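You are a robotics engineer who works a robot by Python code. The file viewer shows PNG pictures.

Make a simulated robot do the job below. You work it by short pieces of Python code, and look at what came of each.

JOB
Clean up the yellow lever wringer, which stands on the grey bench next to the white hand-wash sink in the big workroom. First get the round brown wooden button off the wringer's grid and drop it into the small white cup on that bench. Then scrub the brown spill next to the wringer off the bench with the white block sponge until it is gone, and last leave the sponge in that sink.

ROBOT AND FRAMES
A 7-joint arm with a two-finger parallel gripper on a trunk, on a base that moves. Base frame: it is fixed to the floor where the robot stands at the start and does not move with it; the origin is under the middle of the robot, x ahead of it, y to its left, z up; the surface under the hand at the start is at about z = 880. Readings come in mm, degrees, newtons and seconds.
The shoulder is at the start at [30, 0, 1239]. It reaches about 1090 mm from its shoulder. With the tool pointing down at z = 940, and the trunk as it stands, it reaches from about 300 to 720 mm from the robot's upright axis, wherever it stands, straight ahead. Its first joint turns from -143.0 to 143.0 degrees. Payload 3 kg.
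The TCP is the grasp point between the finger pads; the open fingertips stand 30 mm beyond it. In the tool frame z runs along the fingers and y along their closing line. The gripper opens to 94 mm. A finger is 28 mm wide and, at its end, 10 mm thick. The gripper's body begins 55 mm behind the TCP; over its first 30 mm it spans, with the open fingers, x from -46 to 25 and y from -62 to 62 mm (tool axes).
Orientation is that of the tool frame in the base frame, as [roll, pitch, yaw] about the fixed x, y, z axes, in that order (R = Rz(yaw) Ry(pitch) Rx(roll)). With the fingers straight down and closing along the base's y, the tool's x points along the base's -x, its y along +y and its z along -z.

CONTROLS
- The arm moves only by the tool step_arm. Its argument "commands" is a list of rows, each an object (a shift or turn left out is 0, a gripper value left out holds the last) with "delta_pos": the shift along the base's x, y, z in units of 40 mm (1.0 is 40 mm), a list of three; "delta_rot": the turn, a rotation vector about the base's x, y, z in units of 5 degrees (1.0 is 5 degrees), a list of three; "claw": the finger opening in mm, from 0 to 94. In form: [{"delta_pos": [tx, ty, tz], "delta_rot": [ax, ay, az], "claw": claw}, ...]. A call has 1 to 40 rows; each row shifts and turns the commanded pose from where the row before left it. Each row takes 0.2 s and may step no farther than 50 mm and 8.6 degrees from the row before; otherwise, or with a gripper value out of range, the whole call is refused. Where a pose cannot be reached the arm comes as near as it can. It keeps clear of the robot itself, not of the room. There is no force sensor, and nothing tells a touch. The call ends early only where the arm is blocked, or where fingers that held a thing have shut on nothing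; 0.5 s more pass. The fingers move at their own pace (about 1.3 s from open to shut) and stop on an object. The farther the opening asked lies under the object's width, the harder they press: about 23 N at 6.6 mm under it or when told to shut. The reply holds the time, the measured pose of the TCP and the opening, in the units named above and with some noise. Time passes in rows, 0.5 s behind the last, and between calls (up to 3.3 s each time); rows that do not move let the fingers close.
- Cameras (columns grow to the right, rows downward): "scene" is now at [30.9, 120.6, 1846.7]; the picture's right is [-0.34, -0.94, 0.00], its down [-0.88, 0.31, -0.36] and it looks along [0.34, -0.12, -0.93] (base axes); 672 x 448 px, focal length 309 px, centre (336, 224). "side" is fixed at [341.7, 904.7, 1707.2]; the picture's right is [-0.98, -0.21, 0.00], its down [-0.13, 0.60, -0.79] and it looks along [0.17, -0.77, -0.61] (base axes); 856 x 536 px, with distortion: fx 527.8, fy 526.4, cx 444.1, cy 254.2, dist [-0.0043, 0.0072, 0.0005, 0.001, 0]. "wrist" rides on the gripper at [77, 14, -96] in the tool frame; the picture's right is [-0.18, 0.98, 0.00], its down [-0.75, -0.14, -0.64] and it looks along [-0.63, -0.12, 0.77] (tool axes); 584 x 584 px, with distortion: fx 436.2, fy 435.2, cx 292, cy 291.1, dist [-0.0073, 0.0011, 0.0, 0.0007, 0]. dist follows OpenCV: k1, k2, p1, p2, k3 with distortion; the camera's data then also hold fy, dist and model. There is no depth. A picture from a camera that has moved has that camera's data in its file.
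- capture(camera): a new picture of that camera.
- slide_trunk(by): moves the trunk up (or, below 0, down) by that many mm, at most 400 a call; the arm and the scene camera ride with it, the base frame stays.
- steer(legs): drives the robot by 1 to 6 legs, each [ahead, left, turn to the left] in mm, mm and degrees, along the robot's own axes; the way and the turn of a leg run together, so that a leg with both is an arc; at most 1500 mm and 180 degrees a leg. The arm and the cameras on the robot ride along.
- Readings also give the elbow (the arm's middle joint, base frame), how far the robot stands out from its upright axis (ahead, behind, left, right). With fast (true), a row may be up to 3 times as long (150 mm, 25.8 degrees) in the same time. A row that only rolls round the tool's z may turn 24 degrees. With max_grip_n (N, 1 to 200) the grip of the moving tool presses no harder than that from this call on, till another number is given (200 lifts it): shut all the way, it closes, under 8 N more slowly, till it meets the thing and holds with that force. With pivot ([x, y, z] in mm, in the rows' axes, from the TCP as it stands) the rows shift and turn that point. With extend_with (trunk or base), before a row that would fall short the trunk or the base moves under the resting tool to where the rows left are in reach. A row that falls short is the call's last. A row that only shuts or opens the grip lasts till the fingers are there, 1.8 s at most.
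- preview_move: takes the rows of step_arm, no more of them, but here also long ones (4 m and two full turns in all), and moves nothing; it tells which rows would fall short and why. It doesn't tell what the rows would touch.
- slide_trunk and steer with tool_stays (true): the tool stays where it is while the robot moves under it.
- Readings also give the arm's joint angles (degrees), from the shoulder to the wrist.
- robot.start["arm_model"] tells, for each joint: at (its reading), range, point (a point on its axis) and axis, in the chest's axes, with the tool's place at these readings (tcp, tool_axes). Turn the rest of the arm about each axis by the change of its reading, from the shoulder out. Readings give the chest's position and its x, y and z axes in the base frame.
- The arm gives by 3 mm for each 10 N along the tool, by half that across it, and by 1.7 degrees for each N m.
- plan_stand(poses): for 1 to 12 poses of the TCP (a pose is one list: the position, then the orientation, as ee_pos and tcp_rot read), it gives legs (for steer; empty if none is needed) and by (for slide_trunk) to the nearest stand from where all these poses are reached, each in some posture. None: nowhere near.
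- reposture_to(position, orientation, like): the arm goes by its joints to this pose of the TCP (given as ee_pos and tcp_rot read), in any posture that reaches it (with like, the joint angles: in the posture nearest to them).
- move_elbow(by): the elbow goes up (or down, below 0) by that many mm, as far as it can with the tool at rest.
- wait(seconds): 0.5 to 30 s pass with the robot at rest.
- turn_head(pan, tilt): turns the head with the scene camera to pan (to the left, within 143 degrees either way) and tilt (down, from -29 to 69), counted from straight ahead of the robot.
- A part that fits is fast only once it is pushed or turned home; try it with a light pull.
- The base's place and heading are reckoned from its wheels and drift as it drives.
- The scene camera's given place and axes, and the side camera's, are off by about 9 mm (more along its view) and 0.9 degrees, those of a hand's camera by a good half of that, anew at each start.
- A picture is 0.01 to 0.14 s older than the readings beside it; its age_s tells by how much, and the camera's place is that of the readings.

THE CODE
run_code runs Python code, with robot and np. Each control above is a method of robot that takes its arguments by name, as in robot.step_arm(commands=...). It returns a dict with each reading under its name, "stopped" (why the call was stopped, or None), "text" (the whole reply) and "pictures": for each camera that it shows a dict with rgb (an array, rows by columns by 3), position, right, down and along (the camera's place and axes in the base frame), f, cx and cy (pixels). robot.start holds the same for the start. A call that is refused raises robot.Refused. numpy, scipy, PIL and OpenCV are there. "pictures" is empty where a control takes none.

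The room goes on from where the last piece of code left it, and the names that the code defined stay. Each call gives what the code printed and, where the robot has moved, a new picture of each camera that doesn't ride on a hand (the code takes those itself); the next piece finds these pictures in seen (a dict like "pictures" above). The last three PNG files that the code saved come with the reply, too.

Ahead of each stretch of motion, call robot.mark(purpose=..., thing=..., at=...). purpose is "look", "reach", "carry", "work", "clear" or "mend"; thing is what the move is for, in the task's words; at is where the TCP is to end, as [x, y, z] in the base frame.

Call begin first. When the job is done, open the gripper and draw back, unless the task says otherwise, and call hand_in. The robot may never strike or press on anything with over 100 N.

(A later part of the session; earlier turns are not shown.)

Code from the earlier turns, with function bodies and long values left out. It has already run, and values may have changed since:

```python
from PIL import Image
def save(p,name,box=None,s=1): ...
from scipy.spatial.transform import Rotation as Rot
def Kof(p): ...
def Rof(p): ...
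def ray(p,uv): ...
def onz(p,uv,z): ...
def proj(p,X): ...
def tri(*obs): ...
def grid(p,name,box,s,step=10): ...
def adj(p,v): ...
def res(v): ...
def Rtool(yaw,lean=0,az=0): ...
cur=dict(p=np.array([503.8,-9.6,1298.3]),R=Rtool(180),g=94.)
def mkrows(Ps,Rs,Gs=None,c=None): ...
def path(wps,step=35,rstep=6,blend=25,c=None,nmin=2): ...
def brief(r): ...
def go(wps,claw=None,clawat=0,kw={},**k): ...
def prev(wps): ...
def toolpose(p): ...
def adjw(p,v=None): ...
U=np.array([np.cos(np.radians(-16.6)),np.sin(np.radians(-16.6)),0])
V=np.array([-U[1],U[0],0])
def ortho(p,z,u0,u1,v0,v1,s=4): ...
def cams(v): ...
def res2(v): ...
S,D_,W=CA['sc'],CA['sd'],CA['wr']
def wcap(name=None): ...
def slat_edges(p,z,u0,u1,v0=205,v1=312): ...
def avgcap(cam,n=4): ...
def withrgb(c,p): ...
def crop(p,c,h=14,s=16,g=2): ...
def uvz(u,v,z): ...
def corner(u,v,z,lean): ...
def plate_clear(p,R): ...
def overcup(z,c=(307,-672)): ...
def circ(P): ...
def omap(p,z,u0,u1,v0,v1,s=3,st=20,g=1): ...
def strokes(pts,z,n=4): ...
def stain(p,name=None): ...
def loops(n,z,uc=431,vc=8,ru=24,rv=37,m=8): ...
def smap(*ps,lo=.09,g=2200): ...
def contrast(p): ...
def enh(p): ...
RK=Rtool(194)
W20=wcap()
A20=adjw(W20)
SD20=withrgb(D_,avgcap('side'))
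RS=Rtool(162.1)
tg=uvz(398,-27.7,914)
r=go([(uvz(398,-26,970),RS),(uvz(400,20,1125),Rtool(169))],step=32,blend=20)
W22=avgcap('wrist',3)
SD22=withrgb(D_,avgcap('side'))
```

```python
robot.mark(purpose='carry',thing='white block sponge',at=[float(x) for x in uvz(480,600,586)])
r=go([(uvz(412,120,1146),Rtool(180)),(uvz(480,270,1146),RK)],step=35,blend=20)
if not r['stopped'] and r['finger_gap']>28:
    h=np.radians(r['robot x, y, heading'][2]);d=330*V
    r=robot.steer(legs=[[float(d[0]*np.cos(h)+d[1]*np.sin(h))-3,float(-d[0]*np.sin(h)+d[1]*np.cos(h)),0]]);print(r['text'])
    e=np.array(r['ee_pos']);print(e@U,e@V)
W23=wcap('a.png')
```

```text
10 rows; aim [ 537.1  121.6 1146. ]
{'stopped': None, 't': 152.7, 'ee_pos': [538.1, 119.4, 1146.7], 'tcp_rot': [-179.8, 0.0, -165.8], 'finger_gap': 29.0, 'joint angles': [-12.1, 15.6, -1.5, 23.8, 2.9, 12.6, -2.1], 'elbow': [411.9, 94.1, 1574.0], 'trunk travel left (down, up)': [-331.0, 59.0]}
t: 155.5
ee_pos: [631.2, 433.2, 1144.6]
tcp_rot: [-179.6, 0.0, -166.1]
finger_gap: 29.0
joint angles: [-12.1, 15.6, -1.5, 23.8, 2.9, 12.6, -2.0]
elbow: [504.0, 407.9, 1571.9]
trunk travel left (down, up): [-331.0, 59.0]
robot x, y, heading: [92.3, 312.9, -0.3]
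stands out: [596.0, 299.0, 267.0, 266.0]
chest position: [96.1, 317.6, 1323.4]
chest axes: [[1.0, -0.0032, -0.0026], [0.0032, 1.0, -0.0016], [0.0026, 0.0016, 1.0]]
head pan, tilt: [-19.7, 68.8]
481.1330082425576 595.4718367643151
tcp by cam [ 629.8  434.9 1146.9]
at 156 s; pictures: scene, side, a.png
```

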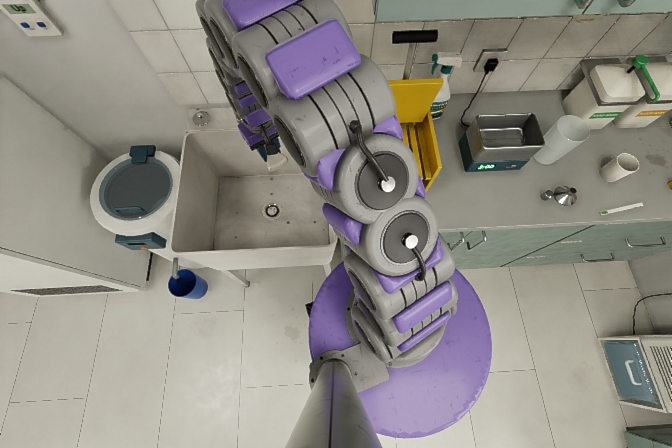

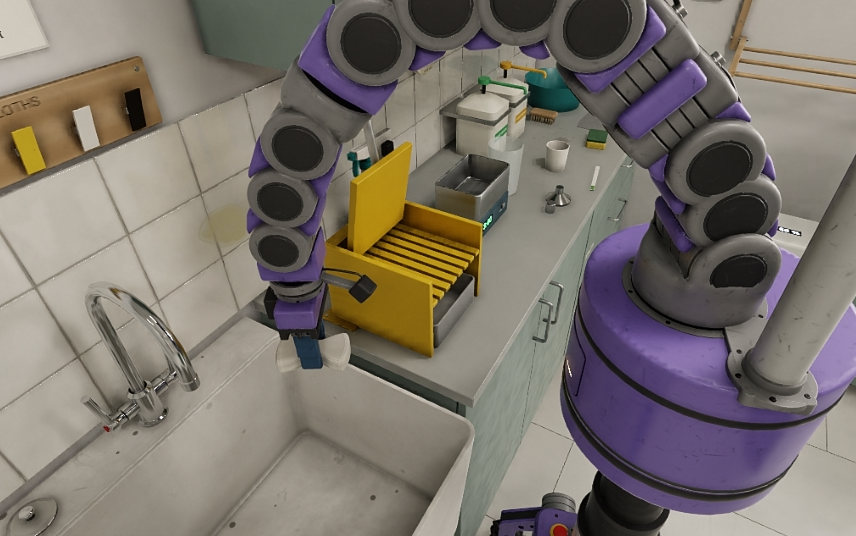

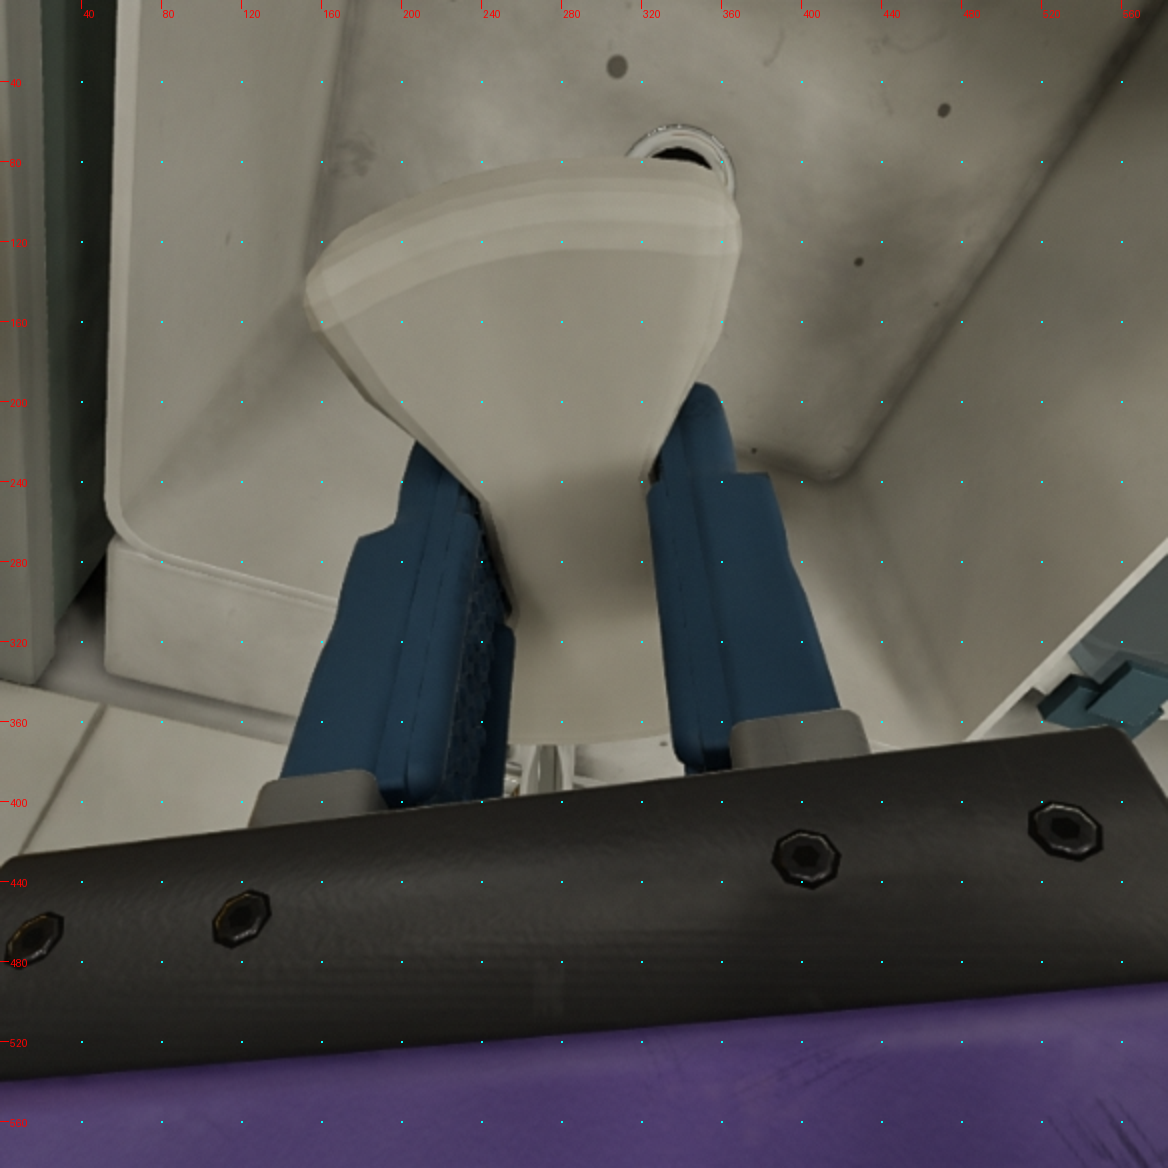

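```python
A23=adjw(W23)
print('floor spot',tri((A23,(307.5,32.5)),(D_,(372,497))),tri((S,(213,226.7)),(D_,(372,497))),tri((A23,(307.5,32.5)),(S,(213,226.7))))
robot.mark(purpose='carry',thing='white block sponge',at=[630,434,586])
r=robot.slide_trunk(by=-300);brief(r)
if not r['stopped']:
    cur['p']=np.array(r['ee_pos']);cur['R']=RK
    r=go([([630,434,625],RK)],step=35)
W24=wcap('a.png')
```

```text
floor spot (array([597.6, 447.4, 747.6]), [28.2, 28.2]) (array([581. , 422.2, 700.4]), [0.6, 0.6]) (array([656.6, 461.8, 547.1]), [1.4, 1.4])
{'stopped': None, 't': 159.8, 'ee_pos': [630.1, 431.6, 846.1], 'tcp_rot': [-179.7, 0.0, -166.1], 'finger_gap': 29.0, 'joint angles': [-12.1, 15.6, -1.5, 23.8, 2.9, 12.6, -2.1], 'elbow': [506.4, 410.0, 1272.8], 'trunk travel left (down, up)': [-31.0, 359.0]}
8 rows; aim [630. 434. 625.]
{'stopped': None, 't': 162.5, 'ee_pos': [630.5, 436.8, 626.1], 'tcp_rot': [-179.7, 0.0, -166.1], 'finger_gap': 29.0, 'joint angles': [-11.1, 25.8, -2.6, 20.7, 2.5, 6.5, -0.3], 'elbow': [563.8, 421.5, 1082.9], 'trunk travel left (down, up)': [-31.0, 359.0]}
tcp by cam [630.1 437.2 626. ]
at 163 s; pictures: scene, side, a.png
```

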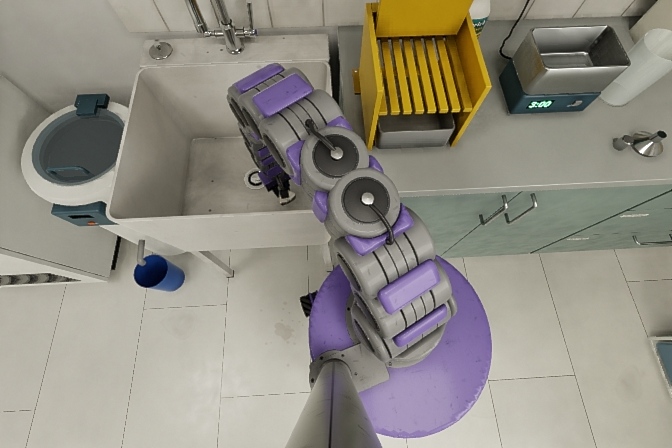

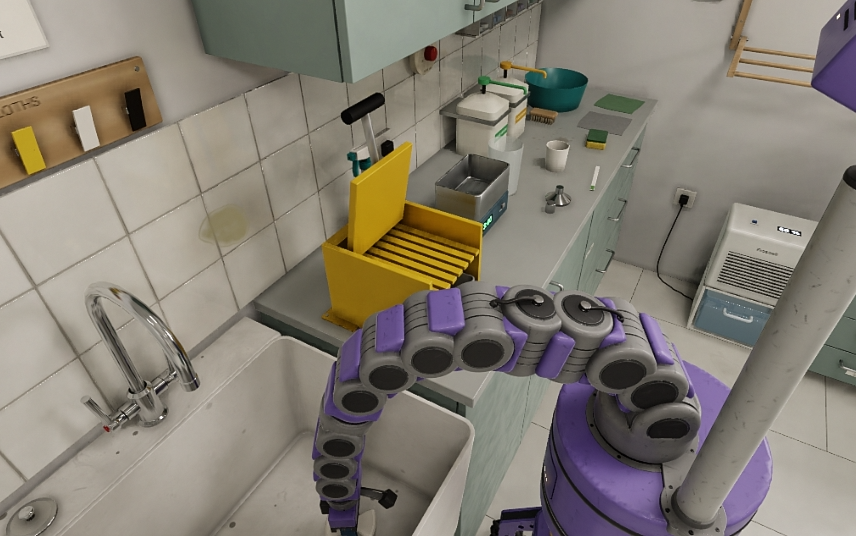

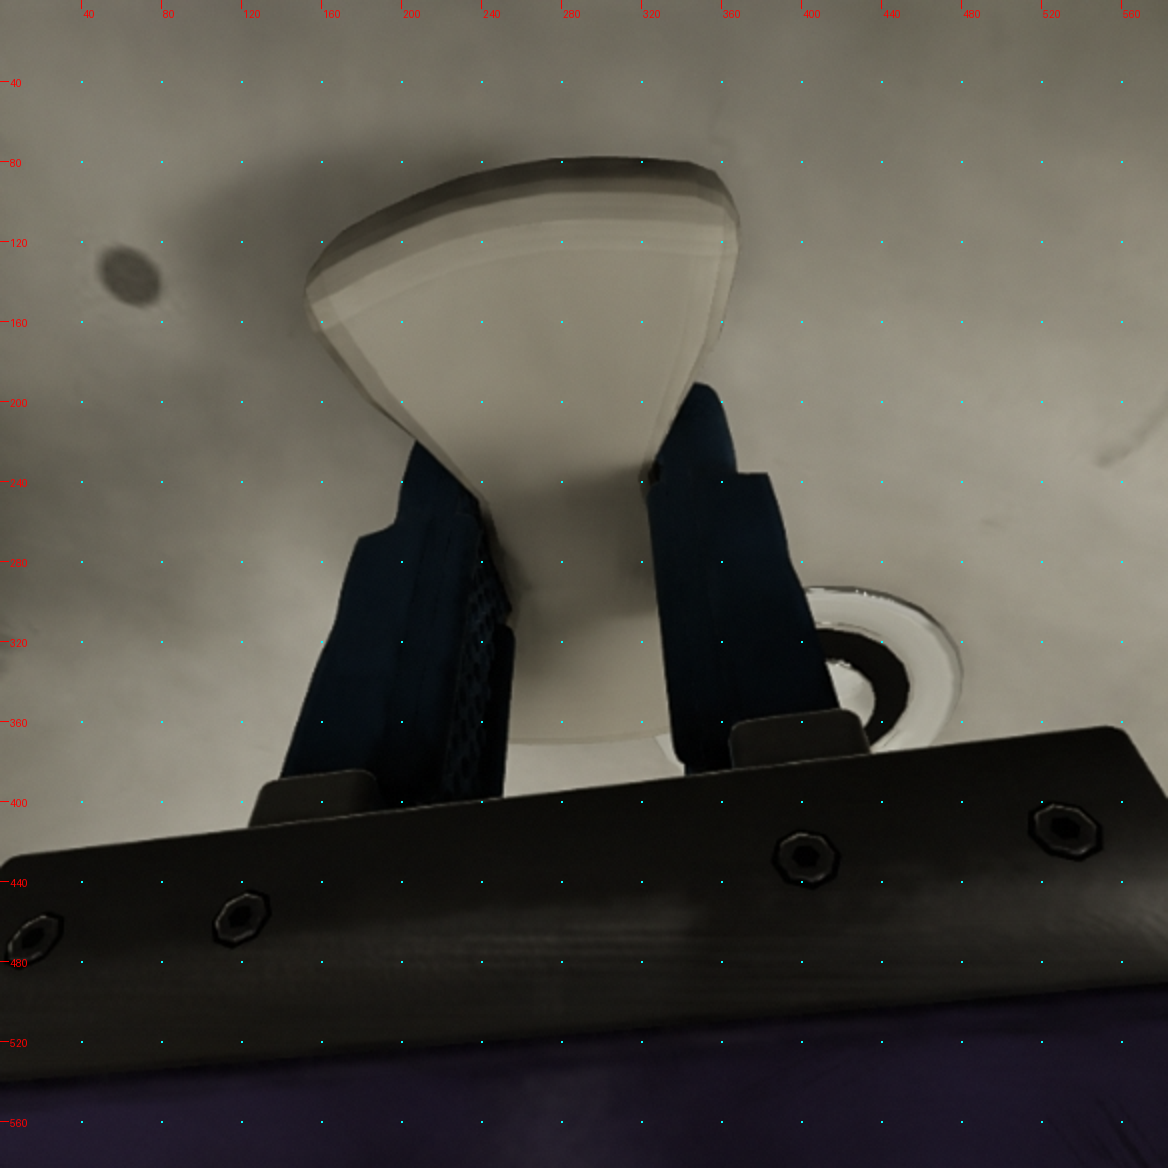

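```python
A24=adjw(W24)
X,e=tri((A24,(64,137)),(D_,(372,497)));print(X,e, tri((A24,(400,349)),(S,(198.5,214.5))))
if abs(X[2]-547)<10:
    cur['p']=np.array([630.3,437,626.])
    zt=max(547,X[2])+38
    robot.mark(purpose='carry',thing='white block sponge',at=[630,437,float(zt)])
    r=go([([630,437,zt],RK)],step=15)
    if not r['stopped']:
        robot.mark(purpose='clear',thing='white block sponge',at=[615,432,990])
        r=robot.step_arm(commands=[{'claw':84}]);brief(r)
        W25=wcap('a.png')
        r=go([([630,437,700],RK),([615,432,990],RK)],step=42)
        W26=wcap('b.png')
```

```text
[616.2 349.2 551.7] [1.8, 1.8] (array([737.1, 510.7, 545.4]), [1.6, 1.6])
4 rows; aim [630.  437.  589.7]
{'stopped': None, 't': 163.8, 'ee_pos': [629.6, 435.3, 589.3], 'tcp_rot': [-179.7, -0.1, -166.1], 'finger_gap': 29.0, 'joint angles': [-10.3, 27.8, -3.1, 19.5, 1.4, 6.2, 0.9], 'elbow': [565.7, 422.3, 1042.7], 'trunk travel left (down, up)': [-31.0, 359.0]}
{'stopped': None, 't': 164.8, 'ee_pos': [631.5, 436.7, 588.6], 'tcp_rot': [-179.6, -0.2, -166.2], 'finger_gap': 84.4, 'joint angles': [-10.2, 27.8, -3.1, 19.4, 1.1, 6.3, 1.3], 'elbow': [565.7, 422.3, 1042.7], 'trunk travel left (down, up)': [-31.0, 359.0]}
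tcp by cam [630.7 437.2 590. ]
12 rows; aim [615. 432. 990.]
{'stopped': None, 't': 168.5, 'ee_pos': [616.1, 430.6, 988.9], 'tcp_rot': [-179.6, -0.2, -166.2], 'finger_gap': 84.4, 'joint angles': [-12.0, 10.4, -1.8, 22.9, 3.1, 19.1, -2.0], 'elbow': [446.6, 396.6, 1377.2], 'trunk travel left (down, up)': [-31.0, 359.0]}
tcp by cam [614.5 431.7 989.7]
at 169 s; pictures: scene, side, a.png, b.png
```

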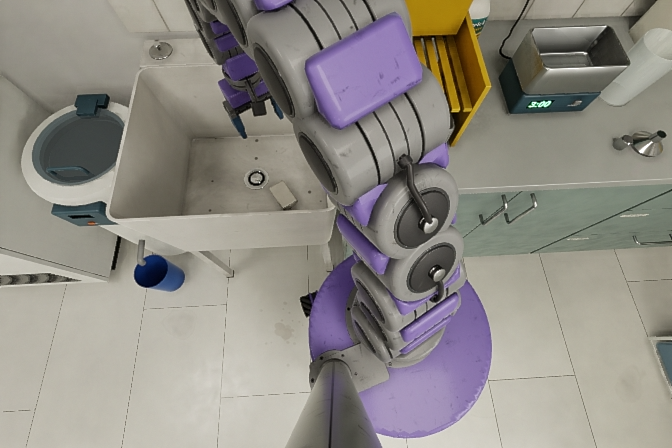

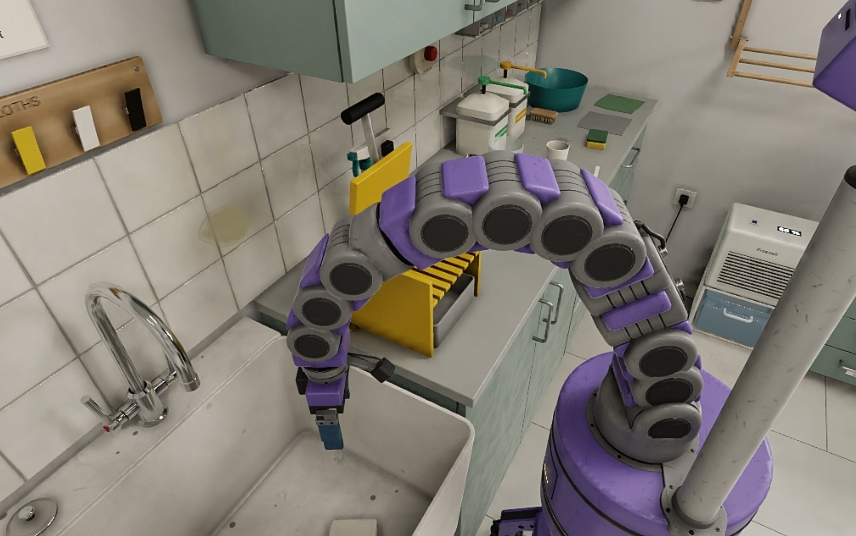

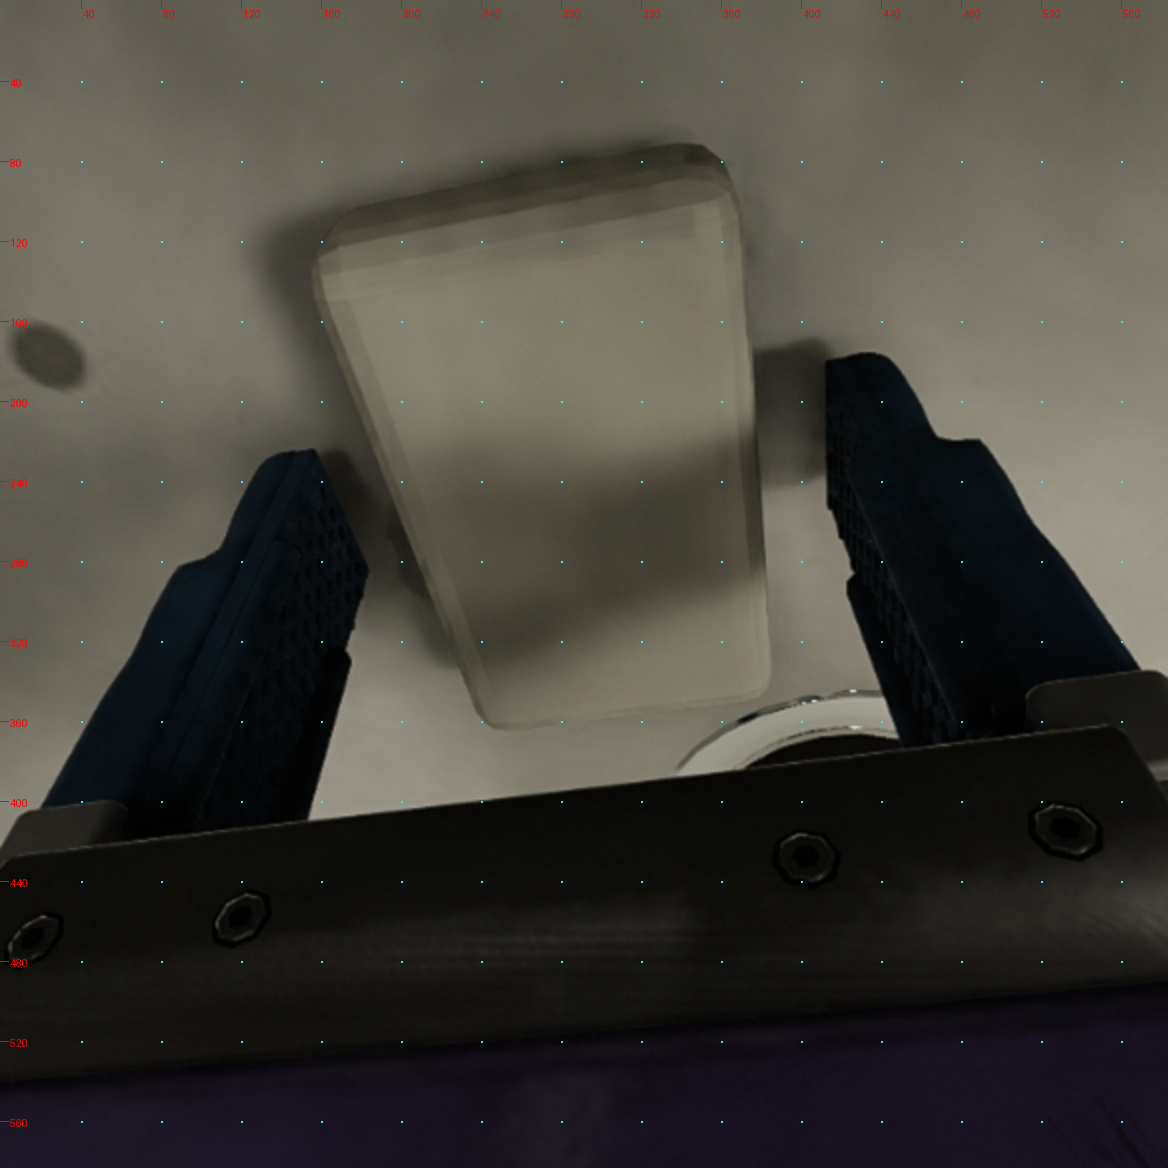

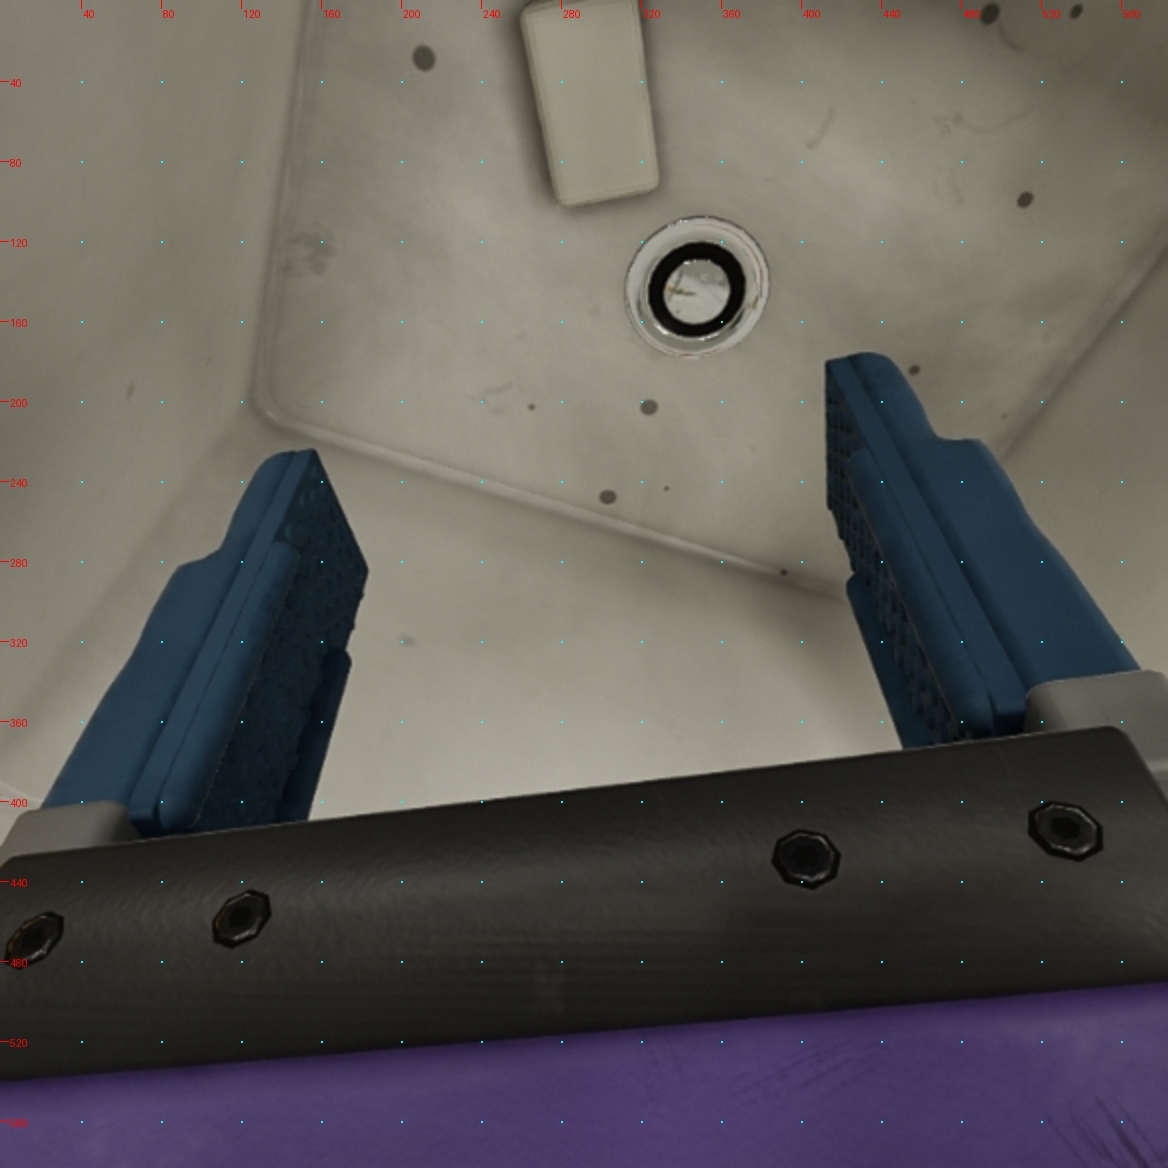

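Request:
hand_in()

```text
Handed in.
```

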